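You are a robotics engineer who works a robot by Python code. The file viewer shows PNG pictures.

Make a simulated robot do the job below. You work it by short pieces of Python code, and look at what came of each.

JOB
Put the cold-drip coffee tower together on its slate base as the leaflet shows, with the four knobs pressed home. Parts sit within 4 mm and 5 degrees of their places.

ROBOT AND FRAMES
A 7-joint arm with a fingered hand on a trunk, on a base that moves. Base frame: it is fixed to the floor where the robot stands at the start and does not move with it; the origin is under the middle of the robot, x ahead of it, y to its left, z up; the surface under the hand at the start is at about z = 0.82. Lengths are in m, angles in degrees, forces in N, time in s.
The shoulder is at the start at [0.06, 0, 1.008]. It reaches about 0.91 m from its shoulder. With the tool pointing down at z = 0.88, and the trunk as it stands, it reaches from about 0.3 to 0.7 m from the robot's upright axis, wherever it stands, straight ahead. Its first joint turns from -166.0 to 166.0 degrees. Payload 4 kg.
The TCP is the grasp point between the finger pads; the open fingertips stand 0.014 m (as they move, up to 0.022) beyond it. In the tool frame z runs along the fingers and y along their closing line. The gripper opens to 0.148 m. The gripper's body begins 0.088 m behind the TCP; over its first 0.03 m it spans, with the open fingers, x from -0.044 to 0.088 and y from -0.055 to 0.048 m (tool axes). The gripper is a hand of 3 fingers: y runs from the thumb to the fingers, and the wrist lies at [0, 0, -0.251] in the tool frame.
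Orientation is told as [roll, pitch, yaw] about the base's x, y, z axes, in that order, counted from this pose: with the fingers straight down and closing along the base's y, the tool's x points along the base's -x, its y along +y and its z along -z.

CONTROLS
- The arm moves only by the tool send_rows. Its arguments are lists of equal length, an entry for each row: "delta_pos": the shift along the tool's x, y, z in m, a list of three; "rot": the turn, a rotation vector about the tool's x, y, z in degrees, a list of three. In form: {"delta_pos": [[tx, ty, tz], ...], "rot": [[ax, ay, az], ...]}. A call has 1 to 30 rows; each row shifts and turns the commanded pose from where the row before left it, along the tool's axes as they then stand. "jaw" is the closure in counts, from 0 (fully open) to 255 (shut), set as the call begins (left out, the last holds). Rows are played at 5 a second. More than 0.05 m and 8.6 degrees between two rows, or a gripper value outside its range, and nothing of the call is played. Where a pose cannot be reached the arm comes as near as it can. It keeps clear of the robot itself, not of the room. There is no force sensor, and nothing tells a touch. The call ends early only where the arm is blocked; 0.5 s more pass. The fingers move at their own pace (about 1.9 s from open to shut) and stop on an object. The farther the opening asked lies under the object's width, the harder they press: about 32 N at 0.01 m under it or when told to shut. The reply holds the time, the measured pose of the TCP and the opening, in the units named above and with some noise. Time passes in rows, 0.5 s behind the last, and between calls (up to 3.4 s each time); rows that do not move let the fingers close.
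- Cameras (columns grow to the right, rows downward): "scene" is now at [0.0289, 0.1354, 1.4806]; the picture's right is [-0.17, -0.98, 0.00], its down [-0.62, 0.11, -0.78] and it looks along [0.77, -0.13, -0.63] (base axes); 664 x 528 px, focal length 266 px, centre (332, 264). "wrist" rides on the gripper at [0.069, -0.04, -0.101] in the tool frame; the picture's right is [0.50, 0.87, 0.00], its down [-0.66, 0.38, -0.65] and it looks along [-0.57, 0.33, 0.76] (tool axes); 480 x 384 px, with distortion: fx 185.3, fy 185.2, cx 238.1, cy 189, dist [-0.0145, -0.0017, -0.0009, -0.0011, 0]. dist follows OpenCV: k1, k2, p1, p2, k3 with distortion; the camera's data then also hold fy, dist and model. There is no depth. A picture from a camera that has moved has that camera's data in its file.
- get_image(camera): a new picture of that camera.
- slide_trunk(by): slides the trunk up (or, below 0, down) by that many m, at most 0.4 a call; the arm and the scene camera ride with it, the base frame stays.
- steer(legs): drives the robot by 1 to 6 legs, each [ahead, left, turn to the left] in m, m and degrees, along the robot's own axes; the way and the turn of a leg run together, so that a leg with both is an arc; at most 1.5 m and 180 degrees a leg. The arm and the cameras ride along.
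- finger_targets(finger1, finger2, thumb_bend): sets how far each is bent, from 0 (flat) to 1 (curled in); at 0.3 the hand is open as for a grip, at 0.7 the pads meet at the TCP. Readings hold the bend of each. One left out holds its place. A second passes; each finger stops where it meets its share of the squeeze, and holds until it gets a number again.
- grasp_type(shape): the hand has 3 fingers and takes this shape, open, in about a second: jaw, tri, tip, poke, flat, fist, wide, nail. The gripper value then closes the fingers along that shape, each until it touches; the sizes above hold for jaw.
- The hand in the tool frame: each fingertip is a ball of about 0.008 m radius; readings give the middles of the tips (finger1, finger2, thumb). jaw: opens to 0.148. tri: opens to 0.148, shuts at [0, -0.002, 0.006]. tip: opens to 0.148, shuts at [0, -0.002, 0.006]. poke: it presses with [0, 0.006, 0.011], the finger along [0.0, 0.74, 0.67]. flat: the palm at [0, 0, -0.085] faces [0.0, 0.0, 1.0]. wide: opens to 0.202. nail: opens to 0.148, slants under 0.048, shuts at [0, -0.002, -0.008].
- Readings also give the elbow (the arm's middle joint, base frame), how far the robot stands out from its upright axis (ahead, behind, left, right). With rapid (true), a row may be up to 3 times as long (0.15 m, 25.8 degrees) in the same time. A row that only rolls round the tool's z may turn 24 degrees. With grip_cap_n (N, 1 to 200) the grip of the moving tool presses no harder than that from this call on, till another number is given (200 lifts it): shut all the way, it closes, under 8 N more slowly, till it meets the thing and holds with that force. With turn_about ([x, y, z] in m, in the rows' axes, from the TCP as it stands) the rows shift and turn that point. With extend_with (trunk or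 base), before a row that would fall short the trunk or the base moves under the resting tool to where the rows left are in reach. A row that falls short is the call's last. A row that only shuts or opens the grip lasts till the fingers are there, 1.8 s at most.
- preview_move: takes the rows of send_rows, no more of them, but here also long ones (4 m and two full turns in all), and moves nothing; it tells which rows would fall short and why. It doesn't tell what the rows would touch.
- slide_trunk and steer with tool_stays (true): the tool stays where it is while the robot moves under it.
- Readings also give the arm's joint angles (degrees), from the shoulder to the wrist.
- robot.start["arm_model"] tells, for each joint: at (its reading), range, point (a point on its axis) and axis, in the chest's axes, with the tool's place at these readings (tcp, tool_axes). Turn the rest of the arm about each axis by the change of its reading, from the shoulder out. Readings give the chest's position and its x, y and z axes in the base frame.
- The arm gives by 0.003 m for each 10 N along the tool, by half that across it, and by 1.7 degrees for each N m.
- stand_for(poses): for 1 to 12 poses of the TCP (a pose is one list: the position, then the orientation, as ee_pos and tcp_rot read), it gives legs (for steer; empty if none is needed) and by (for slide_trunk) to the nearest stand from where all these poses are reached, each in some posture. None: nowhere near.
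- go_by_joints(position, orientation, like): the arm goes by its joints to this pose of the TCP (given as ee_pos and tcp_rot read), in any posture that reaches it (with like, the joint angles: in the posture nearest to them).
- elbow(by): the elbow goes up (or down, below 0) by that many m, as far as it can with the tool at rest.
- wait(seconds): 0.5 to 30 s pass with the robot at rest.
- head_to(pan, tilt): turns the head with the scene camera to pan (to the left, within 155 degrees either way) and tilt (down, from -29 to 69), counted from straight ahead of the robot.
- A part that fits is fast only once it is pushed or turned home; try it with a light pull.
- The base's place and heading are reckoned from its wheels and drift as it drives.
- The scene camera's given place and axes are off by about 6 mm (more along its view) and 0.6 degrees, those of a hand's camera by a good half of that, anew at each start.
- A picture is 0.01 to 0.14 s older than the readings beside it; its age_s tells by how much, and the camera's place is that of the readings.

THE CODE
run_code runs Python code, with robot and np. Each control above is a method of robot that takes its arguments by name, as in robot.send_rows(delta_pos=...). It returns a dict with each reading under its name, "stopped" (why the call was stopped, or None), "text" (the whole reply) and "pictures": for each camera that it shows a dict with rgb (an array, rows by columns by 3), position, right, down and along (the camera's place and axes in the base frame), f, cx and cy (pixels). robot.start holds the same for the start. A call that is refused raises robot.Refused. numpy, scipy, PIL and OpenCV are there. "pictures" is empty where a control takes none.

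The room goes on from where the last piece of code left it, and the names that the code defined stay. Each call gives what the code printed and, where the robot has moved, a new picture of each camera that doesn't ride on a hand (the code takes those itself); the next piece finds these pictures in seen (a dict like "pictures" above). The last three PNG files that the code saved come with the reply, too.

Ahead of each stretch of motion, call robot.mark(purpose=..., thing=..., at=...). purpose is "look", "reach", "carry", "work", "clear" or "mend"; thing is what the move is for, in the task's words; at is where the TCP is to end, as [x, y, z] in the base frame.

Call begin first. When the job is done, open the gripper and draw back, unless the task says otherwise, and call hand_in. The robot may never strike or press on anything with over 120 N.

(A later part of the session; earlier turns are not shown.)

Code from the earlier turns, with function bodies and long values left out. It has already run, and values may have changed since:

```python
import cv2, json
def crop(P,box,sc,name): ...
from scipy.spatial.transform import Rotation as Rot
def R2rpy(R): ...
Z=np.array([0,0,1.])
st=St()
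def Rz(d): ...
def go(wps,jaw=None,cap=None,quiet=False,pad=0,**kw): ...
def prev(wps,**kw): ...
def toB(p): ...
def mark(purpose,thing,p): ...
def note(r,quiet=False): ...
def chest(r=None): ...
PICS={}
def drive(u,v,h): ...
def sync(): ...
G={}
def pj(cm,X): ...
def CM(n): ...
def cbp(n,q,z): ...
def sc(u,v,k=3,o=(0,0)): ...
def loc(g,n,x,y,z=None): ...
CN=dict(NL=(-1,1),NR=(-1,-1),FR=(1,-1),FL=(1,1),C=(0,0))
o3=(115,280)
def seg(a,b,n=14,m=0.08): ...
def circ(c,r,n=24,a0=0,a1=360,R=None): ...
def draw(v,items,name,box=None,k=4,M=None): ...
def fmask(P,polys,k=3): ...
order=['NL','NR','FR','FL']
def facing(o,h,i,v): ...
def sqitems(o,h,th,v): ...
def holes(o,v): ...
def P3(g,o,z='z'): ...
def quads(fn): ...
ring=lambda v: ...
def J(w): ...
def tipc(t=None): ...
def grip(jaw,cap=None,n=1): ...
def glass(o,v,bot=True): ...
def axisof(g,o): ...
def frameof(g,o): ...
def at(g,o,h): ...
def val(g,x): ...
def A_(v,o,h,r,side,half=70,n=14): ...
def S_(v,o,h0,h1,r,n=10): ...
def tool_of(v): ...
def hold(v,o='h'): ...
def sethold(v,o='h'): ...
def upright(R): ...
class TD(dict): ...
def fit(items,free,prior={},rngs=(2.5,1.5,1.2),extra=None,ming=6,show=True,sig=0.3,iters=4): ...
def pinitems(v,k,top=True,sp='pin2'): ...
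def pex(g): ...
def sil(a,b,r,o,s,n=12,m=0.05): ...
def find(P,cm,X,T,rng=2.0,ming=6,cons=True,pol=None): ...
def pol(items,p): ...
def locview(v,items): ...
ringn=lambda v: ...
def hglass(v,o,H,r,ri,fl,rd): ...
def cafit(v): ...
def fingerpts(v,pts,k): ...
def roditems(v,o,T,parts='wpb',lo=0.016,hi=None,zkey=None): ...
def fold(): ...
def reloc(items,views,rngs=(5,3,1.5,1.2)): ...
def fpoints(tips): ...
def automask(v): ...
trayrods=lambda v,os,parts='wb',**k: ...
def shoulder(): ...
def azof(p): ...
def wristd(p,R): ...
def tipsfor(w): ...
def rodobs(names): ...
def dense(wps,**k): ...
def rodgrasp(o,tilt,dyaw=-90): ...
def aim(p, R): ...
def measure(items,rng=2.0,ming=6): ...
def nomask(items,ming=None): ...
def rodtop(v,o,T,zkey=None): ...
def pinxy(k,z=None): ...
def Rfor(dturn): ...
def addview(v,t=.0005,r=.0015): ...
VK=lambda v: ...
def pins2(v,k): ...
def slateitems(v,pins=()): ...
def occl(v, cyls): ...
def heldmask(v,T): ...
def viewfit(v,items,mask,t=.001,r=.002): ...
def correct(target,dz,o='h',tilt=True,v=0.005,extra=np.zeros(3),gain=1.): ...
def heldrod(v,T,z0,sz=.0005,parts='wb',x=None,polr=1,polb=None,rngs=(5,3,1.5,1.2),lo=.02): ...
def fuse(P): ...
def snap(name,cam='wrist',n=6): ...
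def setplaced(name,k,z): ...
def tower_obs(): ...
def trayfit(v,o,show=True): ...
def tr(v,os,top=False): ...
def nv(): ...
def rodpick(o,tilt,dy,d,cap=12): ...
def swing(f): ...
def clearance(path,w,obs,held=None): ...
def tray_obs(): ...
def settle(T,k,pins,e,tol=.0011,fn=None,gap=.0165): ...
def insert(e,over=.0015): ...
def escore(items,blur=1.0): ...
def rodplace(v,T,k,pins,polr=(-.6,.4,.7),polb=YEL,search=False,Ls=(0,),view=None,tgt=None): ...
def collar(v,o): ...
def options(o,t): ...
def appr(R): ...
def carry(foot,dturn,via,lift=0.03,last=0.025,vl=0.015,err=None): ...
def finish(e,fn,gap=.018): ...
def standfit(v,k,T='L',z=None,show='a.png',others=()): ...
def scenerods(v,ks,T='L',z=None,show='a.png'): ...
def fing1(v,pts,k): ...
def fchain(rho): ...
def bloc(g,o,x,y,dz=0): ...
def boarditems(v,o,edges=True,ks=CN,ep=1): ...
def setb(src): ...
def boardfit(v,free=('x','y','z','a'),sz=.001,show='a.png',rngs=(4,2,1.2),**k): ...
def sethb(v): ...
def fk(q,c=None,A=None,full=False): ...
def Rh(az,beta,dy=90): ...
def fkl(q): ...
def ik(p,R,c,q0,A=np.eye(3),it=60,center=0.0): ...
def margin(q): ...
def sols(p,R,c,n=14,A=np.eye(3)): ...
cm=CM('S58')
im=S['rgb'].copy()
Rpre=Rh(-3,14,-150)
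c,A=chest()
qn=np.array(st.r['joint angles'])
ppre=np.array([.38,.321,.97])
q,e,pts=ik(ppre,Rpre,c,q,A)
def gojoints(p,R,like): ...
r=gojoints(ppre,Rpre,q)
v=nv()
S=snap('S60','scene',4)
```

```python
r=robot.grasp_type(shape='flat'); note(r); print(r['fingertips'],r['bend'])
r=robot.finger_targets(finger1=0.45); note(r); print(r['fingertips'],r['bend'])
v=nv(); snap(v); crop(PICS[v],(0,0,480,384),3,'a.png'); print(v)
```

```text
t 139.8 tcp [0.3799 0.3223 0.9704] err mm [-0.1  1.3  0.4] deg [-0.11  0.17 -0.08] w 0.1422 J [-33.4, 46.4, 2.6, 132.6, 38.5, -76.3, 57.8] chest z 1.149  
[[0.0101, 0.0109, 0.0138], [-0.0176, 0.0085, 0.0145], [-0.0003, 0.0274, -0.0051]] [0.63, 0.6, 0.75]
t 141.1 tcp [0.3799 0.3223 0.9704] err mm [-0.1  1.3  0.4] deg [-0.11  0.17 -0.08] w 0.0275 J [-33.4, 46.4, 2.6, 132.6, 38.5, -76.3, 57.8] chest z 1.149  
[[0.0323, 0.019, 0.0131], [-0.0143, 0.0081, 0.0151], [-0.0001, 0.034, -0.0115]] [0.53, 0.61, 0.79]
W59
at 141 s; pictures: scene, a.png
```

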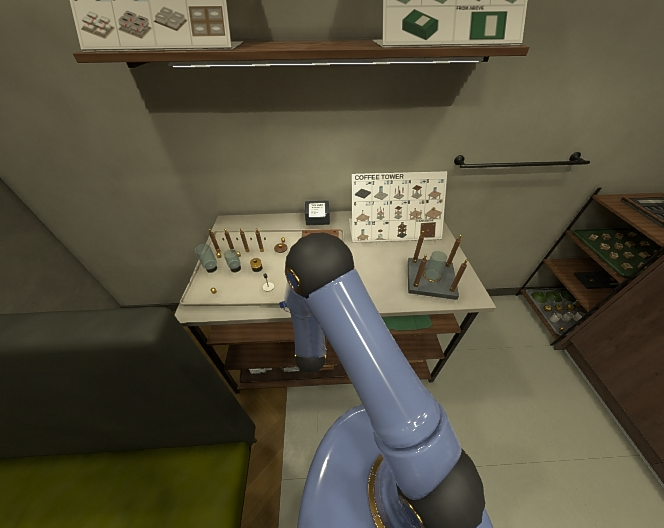

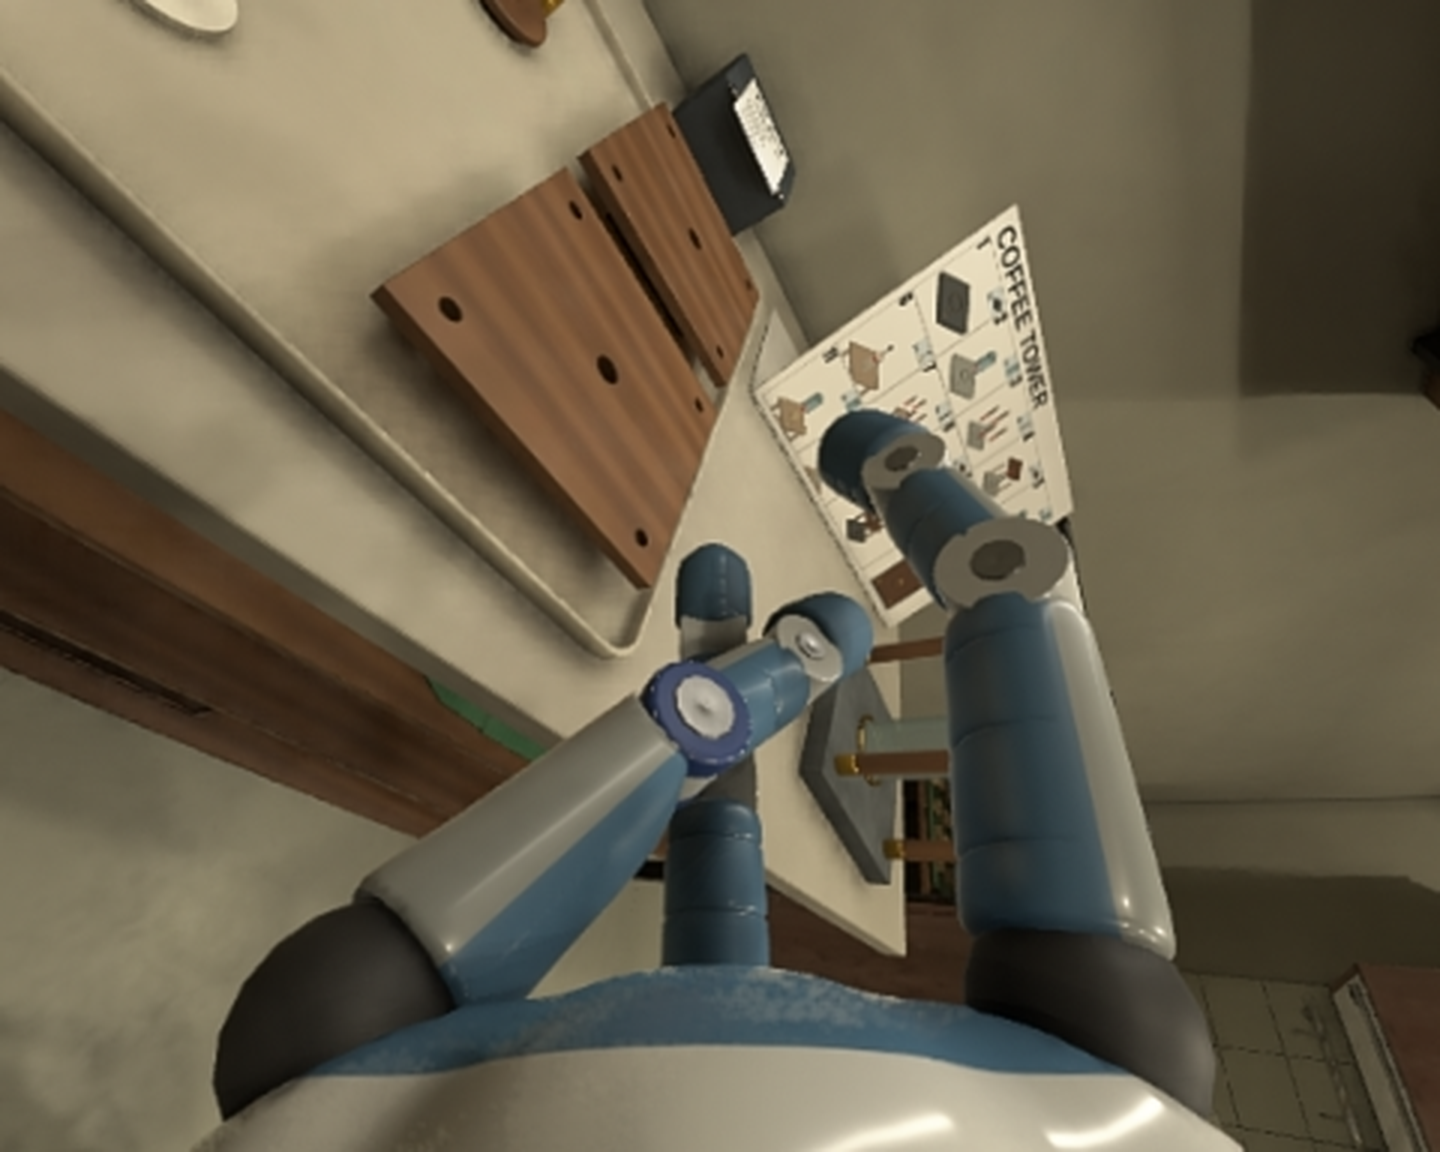

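```python
r=robot.grasp_type(shape='jaw'); note(r); print(r['fingertips'],r['bend'])
for v in('W58','W59'): PICS[v]['mask']=np.zeros((384,480),bool)
fmask(PICS['W59'],[[(650,540),(760,535),(810,400),(950,400),(1100,600),(1220,1152),(200,1152),(350,880),(640,690)]])
S60=PICS['S60']; fmask(S60,[[(280,262),(335,228),(360,262),(490,500),(300,528),(330,420),(295,375)]],1)
it=pol(sqitems('b2','bh','bt','W59'),1)[1:]+pol(holes('b2','W59'),1)+pol(sqitems('sl','sl_h','slt','W59'),1)+pol(sqitems('sl','sl_h','slt','S60'),1)+trayrods('S60',['K1','K2','K3','K4'])+boarditems('W59','b1')
M=reloc(it,['W59'],rngs=(8,4,2,1.2)); fold()
draw('W59',it,'a.png',(60,0,330,330),4,M)
# rim: a line seen in several views
def rimline(v): return [(v,lambda g,c:seg(loc(g,'rm',0,-.08),loc(g,'rm',0,.1),20))]
pts={'W59':[(100,170),(450,520)],'W52':[(322,50),(287,440)],'W53':[(148,30),(170,400)],'W57':[(408,60),(362,370)],'W4':[(1150,8),(1420,37)]}
print([v for v in PICS][-10:])
```

```text
t 142.0 tcp [0.3798 0.3224 0.9704] err mm [-0.2  1.4  0.4] deg [-0.11  0.17 -0.08] w 0.1468 J [-33.4, 46.4, 2.6, 132.6, 38.5, -76.3, 57.8] chest z 1.149  
[[0.0703, 0.0406, 0.0062], [-0.0691, 0.0395, 0.0071], [0.0001, -0.0766, 0.0084]] [0.31, 0.31, 0.31]
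st5_x=-0.0046(0.2) st5_y=-0.0004(0.3) st5_a=0.0013(0.4) | n 444 med 0.12 rms 0.23
['W53', 'W54', 'W55', 'W56', 'W57', 'S58', 'S59', 'W58', 'S60', 'W59']
at 142 s; pictures: scene, a.png
```

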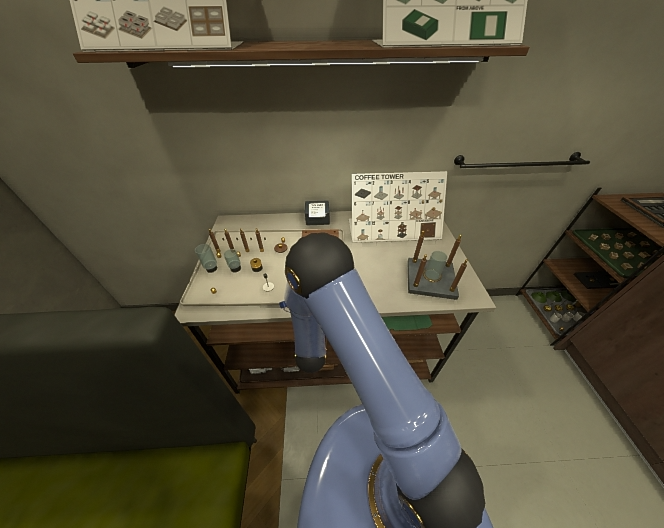

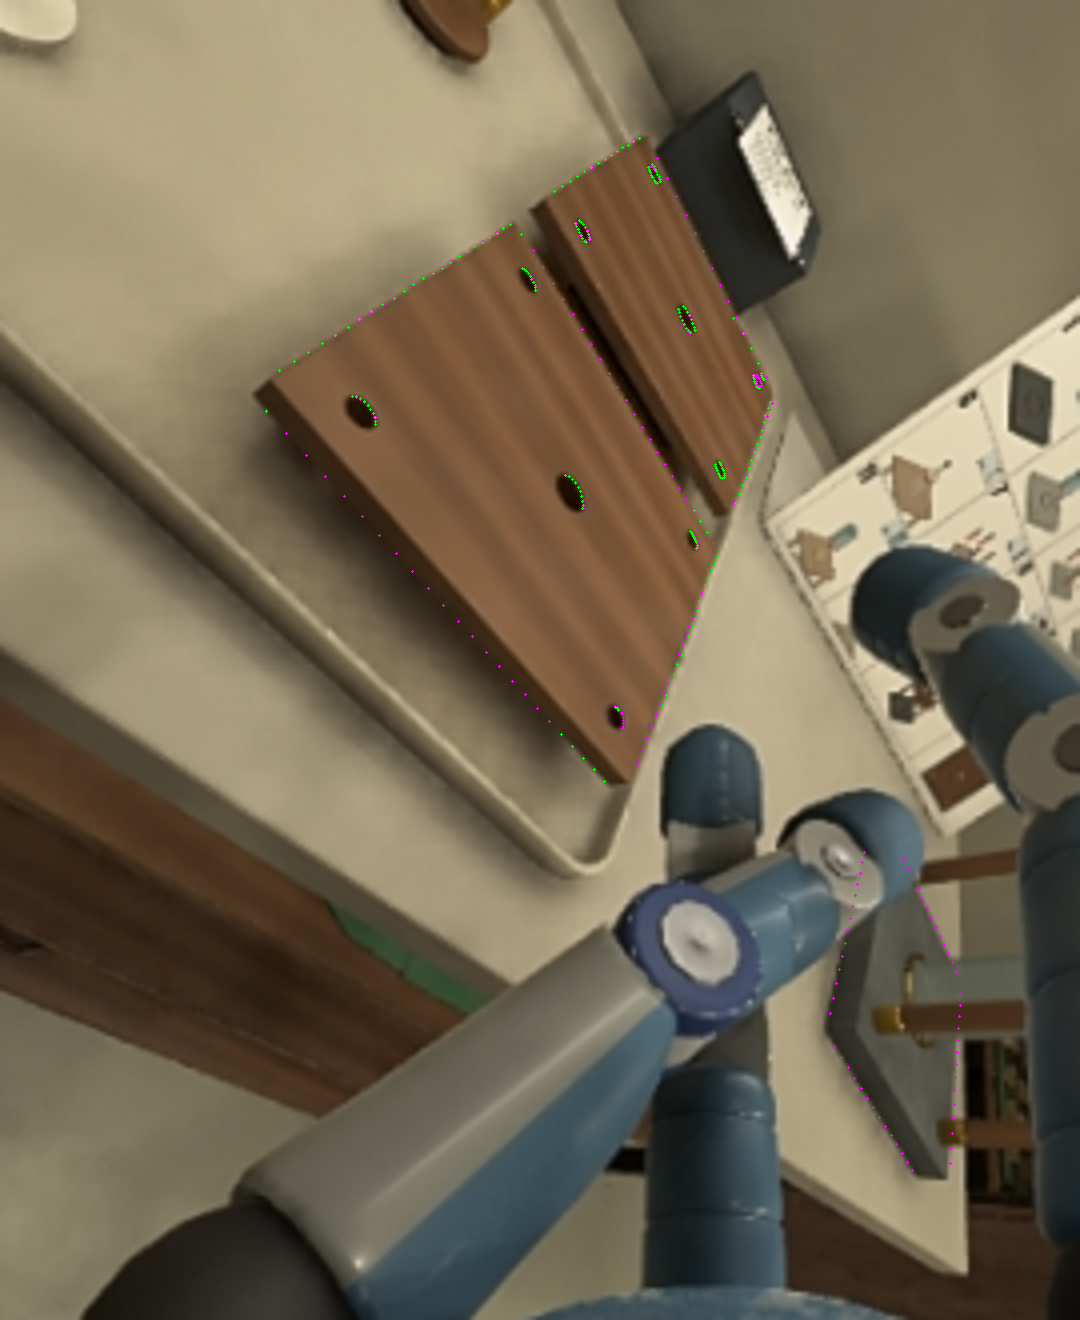

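```python
Rt=Rz(np.degrees(-0.048))
def toT(X): return Rt.T@(np.array(X)-[.5468,.3135,0])
q4=lambda u,v:sc(u,v,4,(60,0))
for z in(.828,.831,.834,.837): print(z,'rim u:',[round(toT(cbp(v,q,z))[0],4) for v,q in[('W59',q4(100,413)),('W59',q4(330,635)),('W57',sc(400,100)),('W53',sc(155,150)),('W52',sc(297,250)),('S3',sc(800,895,6,o3))]])
im=np.clip((PICS['W59']['rgb']/255.)**.5*255,0,255).astype(np.uint8); crop(im,(185,45,245,135),10,'a.png')
for h in(.04,.05,.06):
    print(h,[pj(CM('W59'),loc(G,'b2',-h,s*h,.84))[0].round(1) for s in(1,-1)],[ (pj(CM('W59'),loc(G,'b2',-h,s*h,.84))[0]-[185,45]+.5).round(1)*10 for s in(1,-1)])
```

```text
0.828 rim u: [np.float64(-0.1042), np.float64(-0.1052), np.float64(-0.1161), np.float64(-0.12), np.float64(-0.1184), np.float64(-0.1121)]
0.831 rim u: [np.float64(-0.1064), np.float64(-0.1074), np.float64(-0.115), np.float64(-0.1179), np.float64(-0.1169), np.float64(-0.1133)]
0.834 rim u: [np.float64(-0.1086), np.float64(-0.1096), np.float64(-0.1139), np.float64(-0.1159), np.float64(-0.1155), np.float64(-0.1144)]
0.837 rim u: [np.float64(-0.1109), np.float64(-0.1118), np.float64(-0.1128), np.float64(-0.1138), np.float64(-0.114), np.float64(-0.1156)]
0.04 [array([210.3,  71.7]), array([230.1, 105.5])] [array([258., 272.]), array([456., 610.])]
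0.05 [array([206. ,  68.3]), array([231.3, 111.1])] [array([215., 238.]), array([468., 666.])]
0.06 [array([201.4,  64.8]), array([232.5, 116.8])] [array([169., 203.]), array([480., 723.])]
at 142 s; pictures: a.png
```

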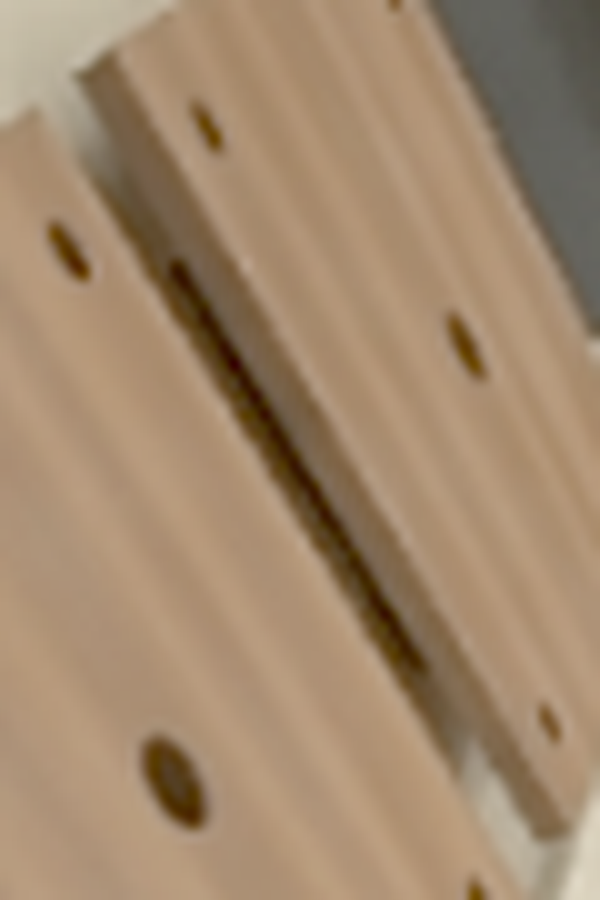

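```python
EU=np.array([np.cos(np.radians(30)),.5,0]); EL=np.cross(EU,[0,0,1])
def lowmid(rho): return -rho/2*EU+np.array([0,0,.006])
def bpose(o,a,z,beta,rho=.082,lat=0):
    R=Rh(np.degrees(G[o+'_a']),beta,-150); X=loc(G,o,-.085+a,lat,z); return X-R@lowmid(rho),R
def lowclear(path,rho,o='b1'):
    pts=[]
    for az in(150,-90):
        e=np.array([np.cos(np.radians(az)),np.sin(np.radians(az)),0]); ch=[r*e+z*Z for r,z in fchain(rho)]; rad=[.013,.012,.0105,.009]
        for i in range(3):
            for s in np.linspace(0,1,10): pts.append(np.r_[ch[i]*(1-s)+ch[i+1]*s,rad[i]*(1-s)+rad[i+1]*s])
    pts+=[np.r_[0,0,z,.048] for z in(-.11,-.12,-.15,-.2)]
    pts=np.array(pts); out=dict(rim=9,floor=9,board=9,stand1=9)
    for p,R in path:
        X=p+pts[:,:3]@R.T; T=(X-[.5468,.3135,0])@Rt; B=(X-P3(G,o))@Rz(np.degrees(G[o+'_a']))
        out['rim']=min(out['rim'],(np.hypot(T[:,0]+.113,T[:,2]-.8365)-.002-pts[:,3]).min()); out['floor']=min(out['floor'],(X[:,2]-.8245-pts[:,3])[T[:,0]>-.16].min(initial=9))
        out['board']=min(out['board'],(np.linalg.norm(np.maximum(np.abs(B+[0,0,.0045])-[.085,.085,.0045],0),axis=1)-pts[:,3]).min())
        out['stand1']=min(out['stand1'],(np.linalg.norm(np.maximum(np.abs(T-[0,0,.836])-[.05,.05,.0123],0),axis=1)-pts[:,3]).min())
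    return {k:round(v*1e3,1) for k,v in out.items()}
for a,z in[(-.05,.872),(-.032,.854),(-.02,.847),(-.01,.8415),(0,.8375),(.006,.836),(.013,.835)]: print(a,z,lowclear([bpose('b1',a,z,15)],.082))
sync(); p0,R0_=bpose('b1',-.028,.853,15); p00,_=bpose('b1',-.055,.875,15)
print(prev([(p00,R0_),(p0,R0_)])['stopped'])
go([(p00,R0_,.025),(p0,R0_,.012)],blend=.015)
v=nv(); snap(v); setb('b1'); boardfit(v,free=('x','y','z','a'),sz=.003); print(st.r['fingertips'])
def lowstate(o='hb'):
    t=np.array(st.r['fingertips']); X=st.mp+t@st.mR.T; F=frameof(G,o)@Rz(np.degrees(G[o+'_a'])); B=(X-P3(G,o))@F
    print('tips in board frame (depth, left, above top) mm:',np.round((B+[.085,0,0])*1e3,1).tolist()); return B
lowstate();
```

```text
-0.05 0.872 {'rim': np.float64(28.5), 'floor': np.float64(38.5), 'board': np.float64(43.1), 'stand1': np.float64(77.4)}
-0.032 0.854 {'rim': np.float64(6.5), 'floor': np.float64(20.5), 'board': np.float64(23.0), 'stand1': np.float64(57.1)}
-0.02 0.847 {'rim': np.float64(2.6), 'floor': np.float64(13.5), 'board': np.float64(11.0), 'stand1': np.float64(45.6)}
-0.01 0.8415 {'rim': np.float64(0.4), 'floor': np.float64(8.0), 'board': np.float64(3.1), 'stand1': np.float64(36.5)}
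0 0.8375 {'rim': np.float64(0.1), 'floor': np.float64(4.0), 'board': np.float64(0.9), 'stand1': np.float64(27.9)}
0.006 0.836 {'rim': np.float64(1.0), 'floor': np.float64(2.5), 'board': np.float64(-0.3), 'stand1': np.float64(23.1)}
0.013 0.835 {'rim': np.float64(2.7), 'floor': np.float64(1.5), 'board': np.float64(-2.1), 'stand1': np.float64(18.1)}
5 rows: every row is in reach
fingertips at the last pose, as now bent (base frame): [[0.558, 0.121, 0.971], [0.502, 0.07, 0.853], [0.56, 0.193, 0.855]]
None
t 144.1 tcp [0.4444 0.3182 0.8953] err mm [ 1.4 -0.3  1.1] deg [-0.11 -0.49 -0.18] w 0.147 J [-29.5, 61.3, -0.1, 115.3, 32.7, -72.6, 58.2] chest z 1.149  
hb_x=0.5512(0.1) hb_y=0.3121(0.0) hb_z=0.8576(0.1) hb_a=-0.0539(0.7) | n 112 med 0.09 rms 0.18
board in tool [-0.0076 -0.0052  0.1135] normal [ 0.8378  0.4856 -0.2496] x axis [0.2165 0.1242 0.9683]
[[0.07, 0.041, 0.0068], [-0.0714, 0.0404, 0.006], [0.0, -0.0821, 0.0063]]
tips in board frame (depth, left, above top) mm: [[4.3, -0.9, 114.1], [-27.2, -71.3, -4.5], [-26.7, 70.5, -4.2]]
at 144 s; pictures: scene, a.png
```

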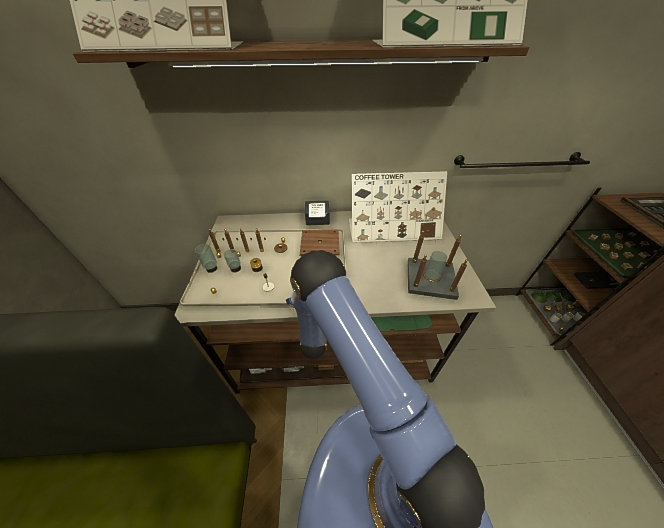

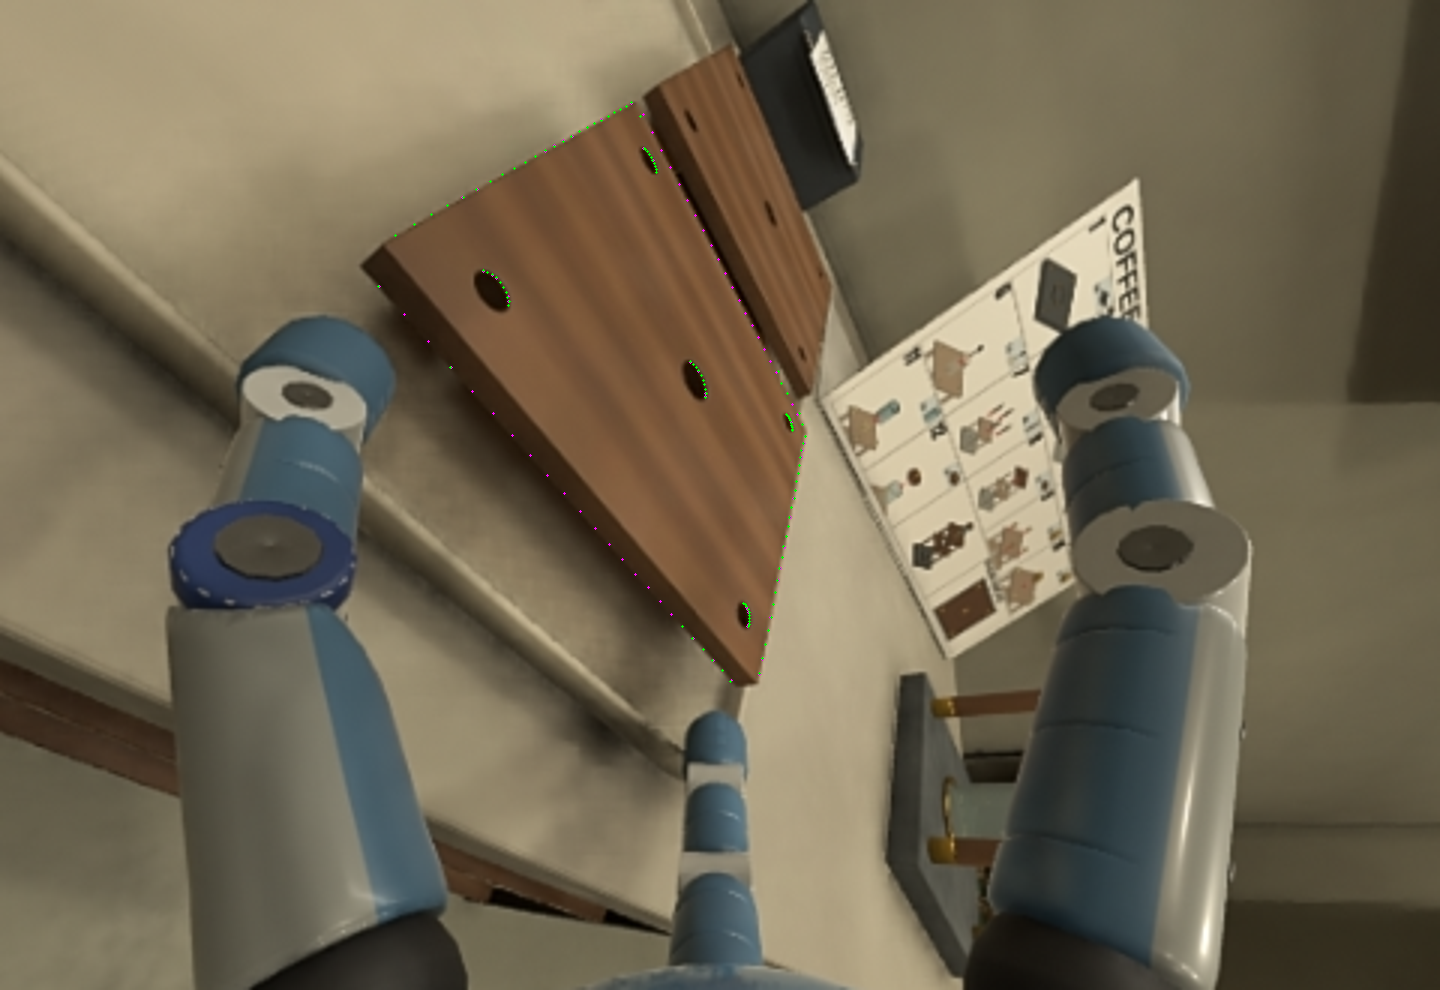

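```python
for a in 'xyza': G['b1_'+a]=G['hb_'+a]
best=[]
for a in(-.02,-.012,-.005,.001,.007,.012):
    c=max(((min(lowclear([bpose('b1',a,z,b)],.082).values())-.05*abs(b-15),z,b) for z in np.arange(.8335,.852,.0005) for b in(13,15,17,19)))
    best.append((a,c[1],c[2])); print(a,c)
```

```text
-0.02 (np.float64(7.2), np.float64(0.851499999999998), 19)
-0.012 (np.float64(3.5), np.float64(0.8444999999999988), 19)
-0.005 (np.float64(1.2), np.float64(0.8394999999999994), 19)
0.001 (np.float64(1.1), np.float64(0.8364999999999997), 19)
0.007 (np.float64(0.5), np.float64(0.8349999999999999), 15)
0.012 (np.float64(-0.2), np.float64(0.834), 13)
at 144 s; pictures: none, as the robot has not moved
```

```python
off=st.p-st.mp; print(off); off=np.array([-0.0008,0.0003,-0.0008])
Dq=Rot.from_rotvec(0.7*Rot.from_matrix(st.R@st.mR.T).as_rotvec()).as_matrix()
wps=[]
for a,z,b in[(-.02,.849,17),(-.012,.8438,18),(-.005,.839,18),(.001,.8365,17.5),(.007,.8352,15.5),(.0125,.8347,14)]:
    p,R=bpose('b1',a,z,b); wps.append((p+off,Dq@R,.004))
go(wps,blend=.002,acc=.6)
v=nv(); snap(v); setb('b1'); boardfit(v,free=('x','y','z','a','tx','ty'),sz=.003); lowstate();
```

```text
[-0.0007  0.0011 -0.0007]
t 146.8 tcp [0.4827 0.3162 0.8765] err mm [0.7 0.2 1.4] deg [ 0.03 -0.2   0.18] w 0.147 J [-27.3, 65.9, -1.2, 106.5, 30.3, -68.7, 57.1] chest z 1.1489  
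hb_x=0.5503(0.1) hb_y=0.3118(0.0) hb_z=0.8581(0.1) hb_a=-0.0534(0.6) hb_tx=0.0007(0.8) hb_ty=-0.0004(0.9) | n 111 med 0.09 rms 0.17
board in tool [-0.0012 -0.      0.0705] normal [ 0.8409  0.4831 -0.2441] x axis [0.2093 0.1257 0.9697]
tips in board frame (depth, left, above top) mm: [[43.3, -0.3, 95.3], [12.8, -70.4, -23.7], [12.6, 71.4, -23.0]]
at 147 s; pictures: scene, a.png
```

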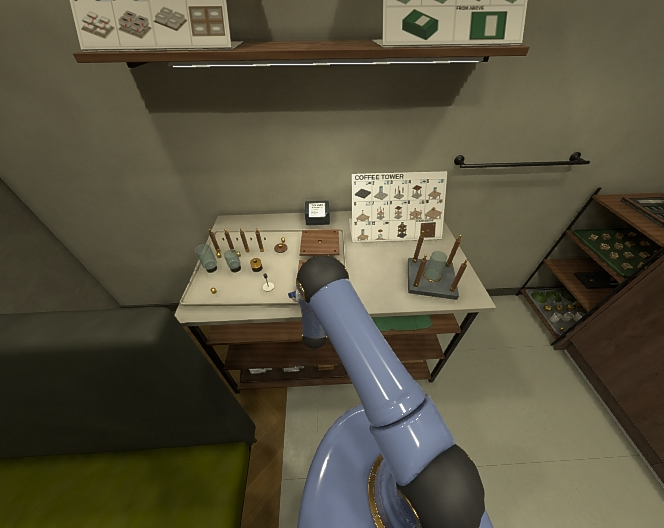

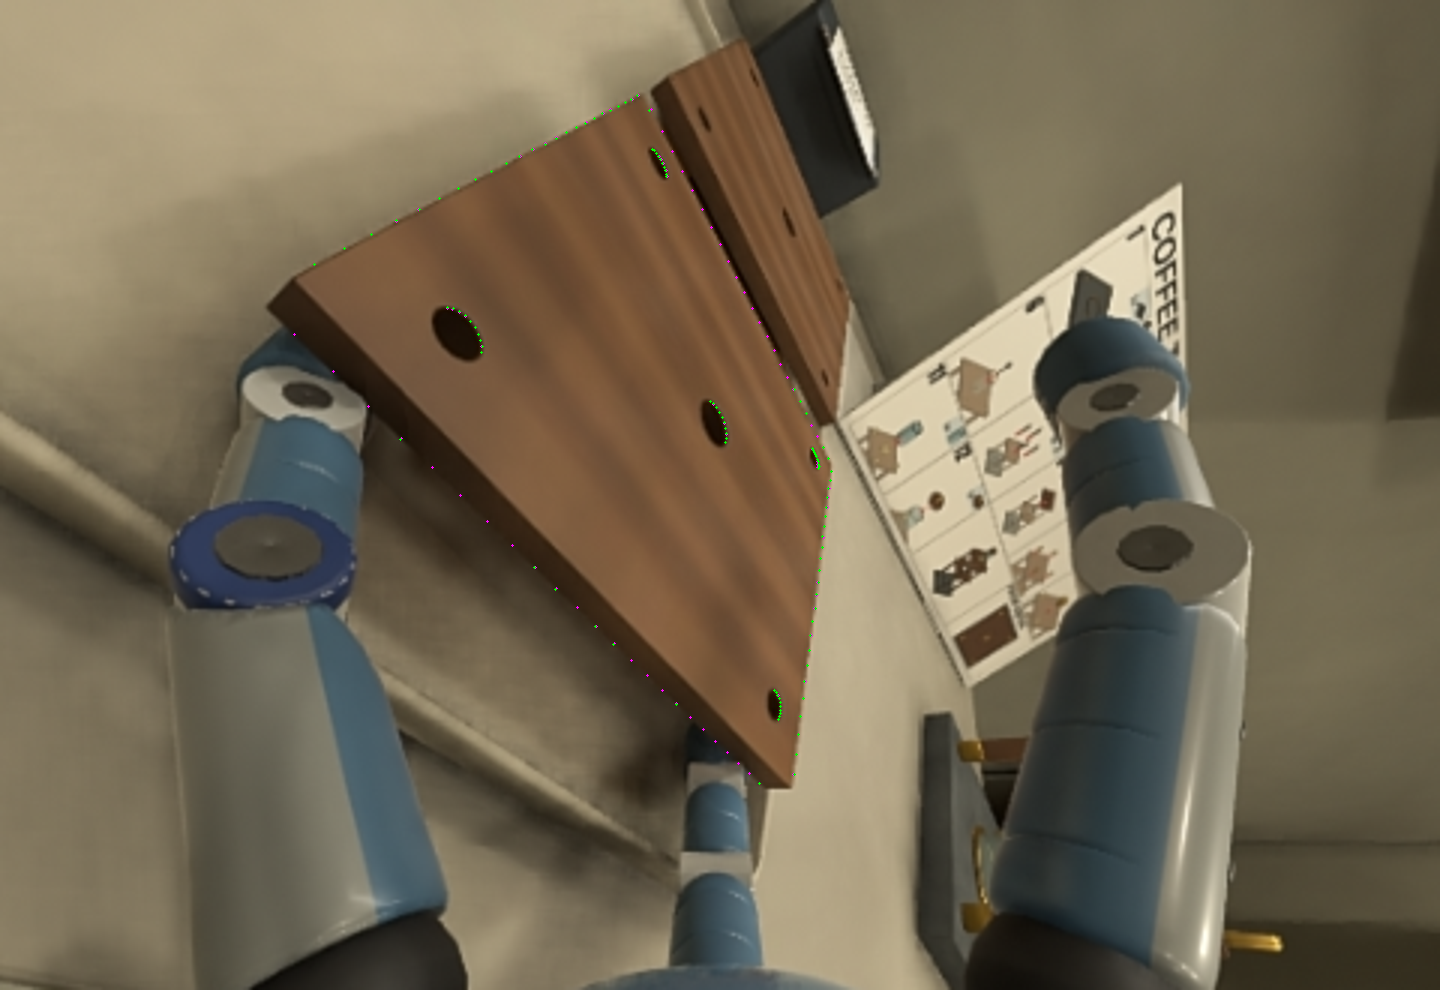

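```python
r=robot.finger_targets(finger1=0.55,finger2=0.5,thumb_bend=0.5); note(r); print(r['fingertips'],r['bend'])
def boardsearch(v,pitches=np.arange(0,.3,.02),dxs=(-.006,-.003,0,.003,.006),pivot=.046):
    g0={k:G[k] for k in G if k.startswith('hb_')}; automask(v); it=boarditems(v,'hb'); best=None; a=G['hb_a']; e=np.array([np.cos(a),np.sin(a),0])
    for pt in pitches:
        for dx in dxs:
            G.update(g0); X=P3(G,'hb')+e*dx+Z*(pivot*np.sin(pt)); G.update(hb_x=X[0],hb_y=X[1],hb_z=X[2],hb_tx=g0['hb_tx']+np.tan(pt)*e[0],hb_ty=g0['hb_ty']+np.tan(pt)*e[1]); s=escore(it,1.5)
            if best is None or s>best[0]: best=(s,{k:G[k] for k in g0})
    G.update(best[1])
ALL6=('x','y','z','a','tx','ty')
v=nv(); snap(v); boardsearch(v); boardfit(v,free=ALL6,sz=.01,rngs=(6,4,2,1.2)); lowstate();
```

```text
t 148.1 tcp [0.4824 0.3163 0.8764] err mm [0.3 0.2 1.3] deg [ 0.26 -0.19  0.35] w 0.0794 J [-27.3, 65.9, -1.1, 106.6, 30.3, -68.7, 57.2] chest z 1.1489  
[[0.0412, 0.0238, 0.0112], [-0.0433, 0.0252, 0.0117], [0.0003, -0.0615, 0.0099]] [0.48, 0.46, 0.43]
hb_x=0.5588(0.2) hb_y=0.3171(0.3) hb_z=0.8598(0.1) hb_a=-0.0794(3.2) hb_tx=0.0586(1.4) hb_ty=-0.0081(1.4) | n 83 med 0.19 rms 0.40
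board in tool [ 0.0049 -0.0027  0.0783] normal [ 0.8504  0.4915 -0.1878] x axis [0.1466 0.1216 0.9817]
tips in board frame (depth, left, above top) mm: [[27.6, -6.7, 56.5], [15.9, -50.6, -14.8], [10.0, 46.2, -20.0]]
at 148 s; pictures: scene, a.png
```

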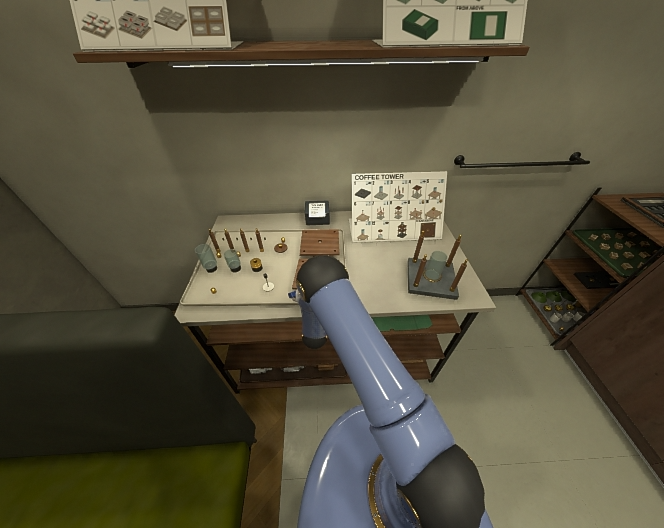

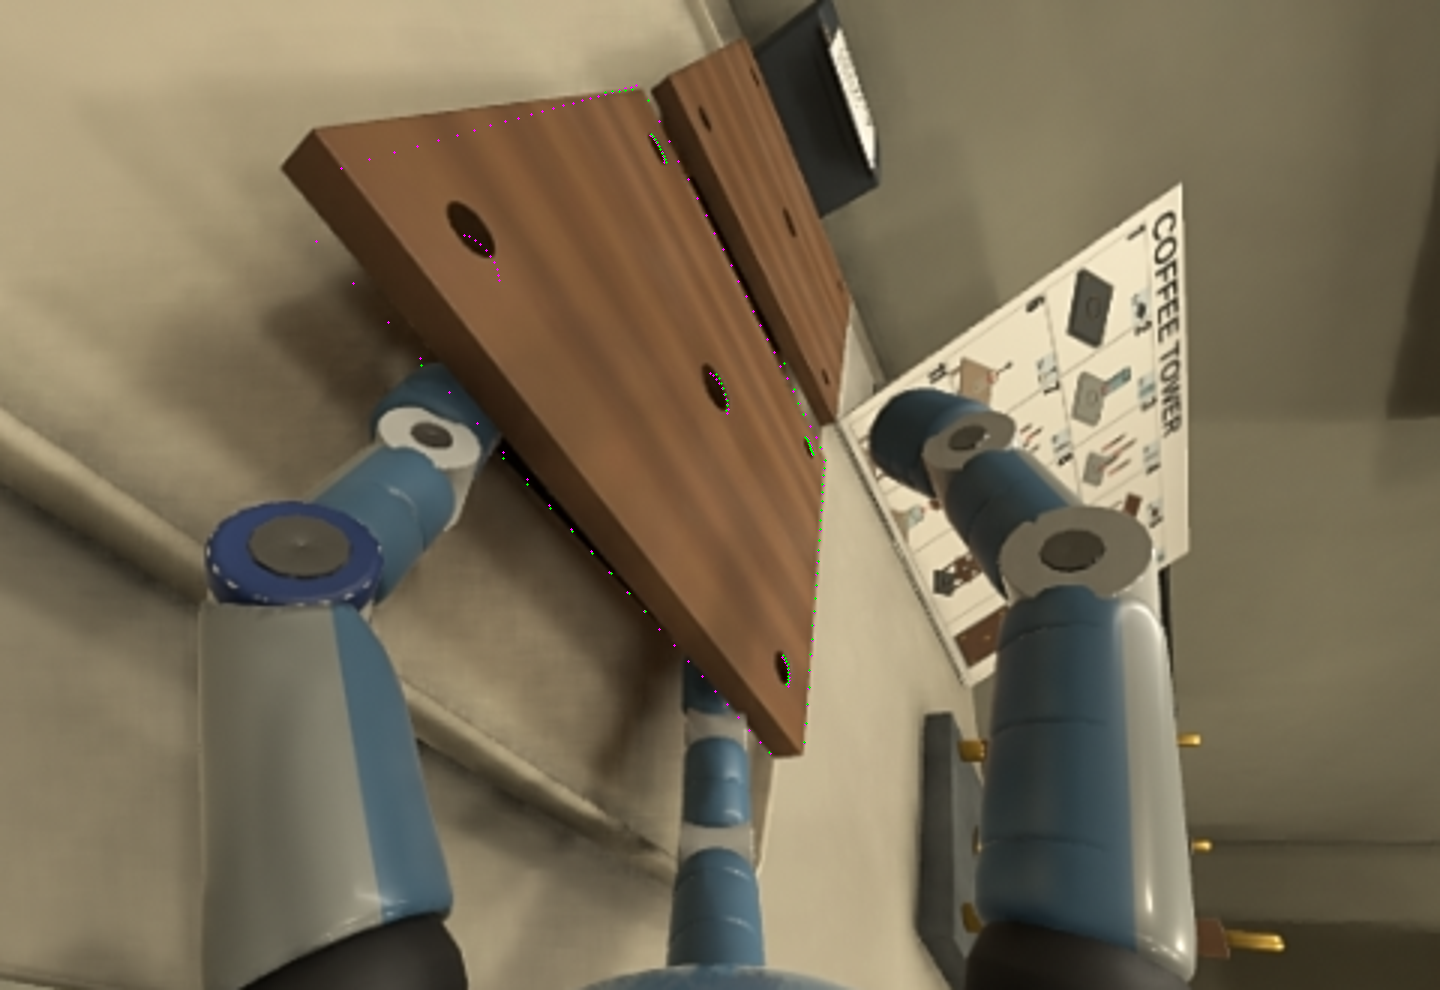

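```python
import inspect
r=robot.get_image(camera='wrist'); print(r['text'][:1500])
v=nv(); snap(v); print(v)
snap('S_b1','scene')
print({k:np.round(G[k],4) for k in G if k.startswith('hb_') or k.startswith('b1_')})
crop(PICS[v],(0,0,480,384),3,'a.png')
crop(PICS['S_b1'],(230,120,450,320),6,'b.png')
```

```text
taken
W63
{'b1_x': np.float64(0.5512), 'b1_y': np.float64(0.3121), 'b1_z': np.float64(0.8576), 'b1_a': np.float64(-0.0539), 'hb_x': np.float64(0.5588), 'hb_y': np.float64(0.3171), 'hb_z': np.float64(0.8598), 'hb_a': np.float64(-0.0794), 'hb_tx': np.float64(0.0586), 'hb_ty': np.float64(-0.0081)}
at 148 s; pictures: a.png, b.png
```

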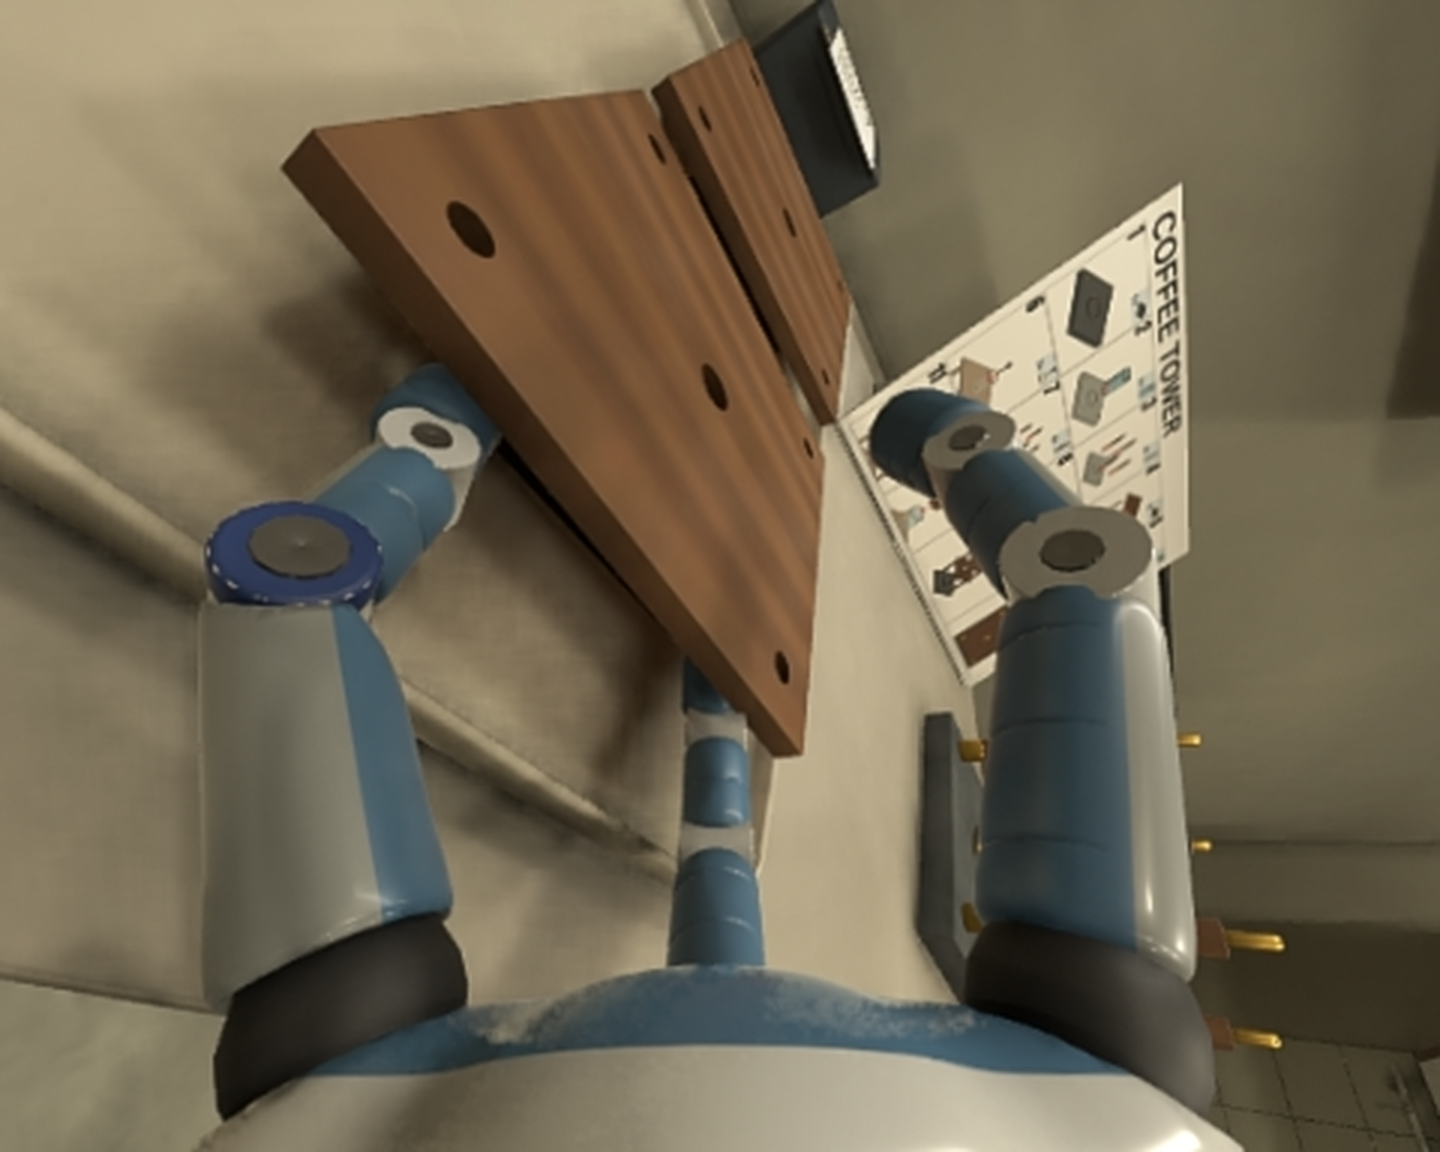

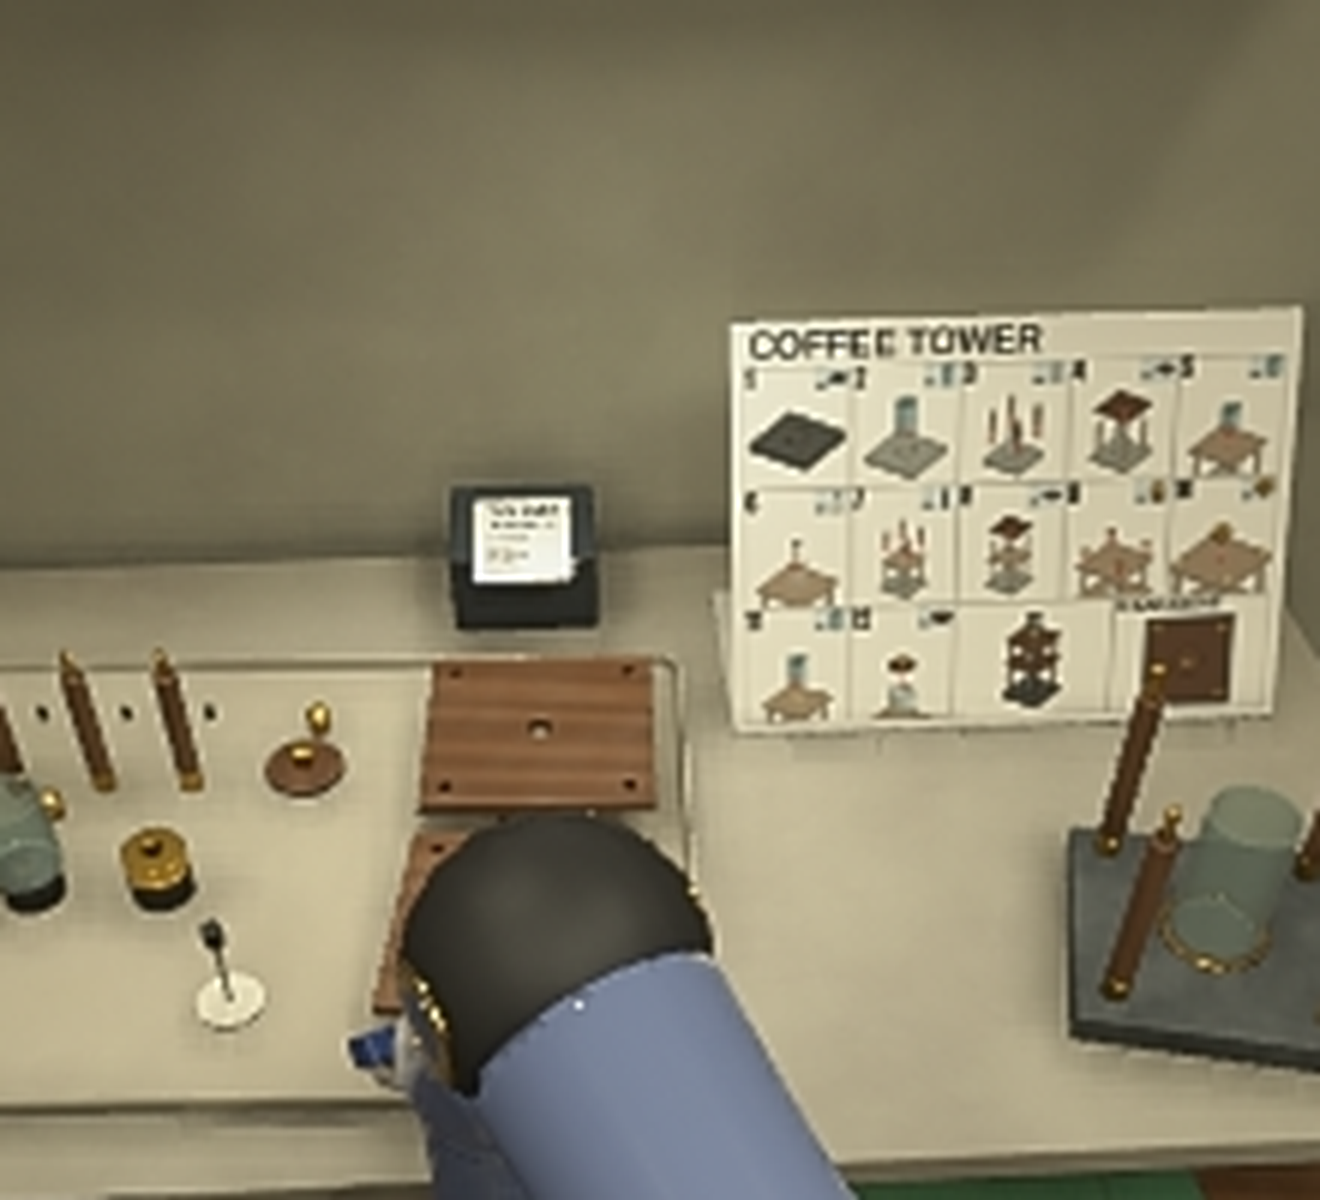

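```python
from scipy.optimize import least_squares
print(CN, order, G['bh'],G['bt'])
def boardpnp(v,pts,k=3,o='hb'):
    cm=CM(v); keys=[o+'_'+a for a in ALL6]
    def res(x):
        g=dict(G); g.update(zip(keys,x))
        return np.concatenate([pj(cm,bloc(g,o,*q)[None])[0]-((np.array(px)+.5)/k-.5) for q,px in pts])
    s=least_squares(res,[G[k_] for k_ in keys],x_scale=[.001,.001,.001,.01,.01,.01]); G.update(zip(keys,s.x)); print(dict(zip(ALL6,np.round(s.x,4))),'res',np.round(s.fun,1))
print(ALL6)
h=.085;q=.066
boardpnp('W63',[((-h,h),(316,129)),((h,h),(645,91)),((h,-h),(824,460)),((-h,-h),(803,754)),((-q,q),(471,229)),((q,q),(657,148)),((0,0),(714,387)),((q,-q),(808,447)),((-q,-q),(783,667)),((-h,h,-.009),(283,167))])
boardfit('W63',free=ALL6,sz=.01,rngs=(2,1.2))
r=robot.wait(seconds=.5); note(r); print(r['fingertips'],r['bend'])
lowstate()
```

```text
{'NL': (-1, 1), 'NR': (-1, -1), 'FR': (1, -1), 'FL': (1, 1), 'C': (0, 0)} ['NL', 'NR', 'FR', 'FL'] 0.08514160650982507 0.008819926949306254
('x', 'y', 'z', 'a', 'tx', 'ty')
{'x': np.float64(0.56), 'y': np.float64(0.3186), 'z': np.float64(0.8603), 'a': np.float64(-0.1158), 'tx': np.float64(0.0732), 'ty': np.float64(-0.0028)} res [-0.6 -0.1 -0.7 -0.5  0.5 -0.3 -0.1  0.1  0.7  0.5  0.2  0.8  0.3  0.   0.1  0.3 -0.5 -0.4  0.2 -0.3]
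hb_x=0.5594(0.2) hb_y=0.3188(0.0) hb_z=0.8604(0.1) hb_a=-0.1134(0.8) hb_tx=0.0736(0.7) hb_ty=-0.0043(0.9) | n 106 med 0.09 rms 0.20
board in tool [ 0.0067 -0.0041  0.0788] normal [ 0.8547  0.4893 -0.1732] x axis [0.1172 0.1432 0.9827]
t 148.6 tcp [0.4825 0.3164 0.8764] err mm [0.4 0.3 1.3] deg [ 0.12 -0.24  0.08] w 0.0626 J [-27.3, 65.9, -1.1, 106.5, 30.3, -68.7, 57.2] chest z 1.1489  
[[0.0367, 0.0216, 0.0077], [-0.0433, 0.0252, 0.0117], [0.0003, -0.0491, 0.0065]] [0.52, 0.47, 0.5]
tips in board frame (depth, left, above top) mm: [[22.8, -10.7, 50.9], [17.8, -54.0, -16.4], [7.4, 31.7, -14.6]]
at 149 s; pictures: scene, a.png
```

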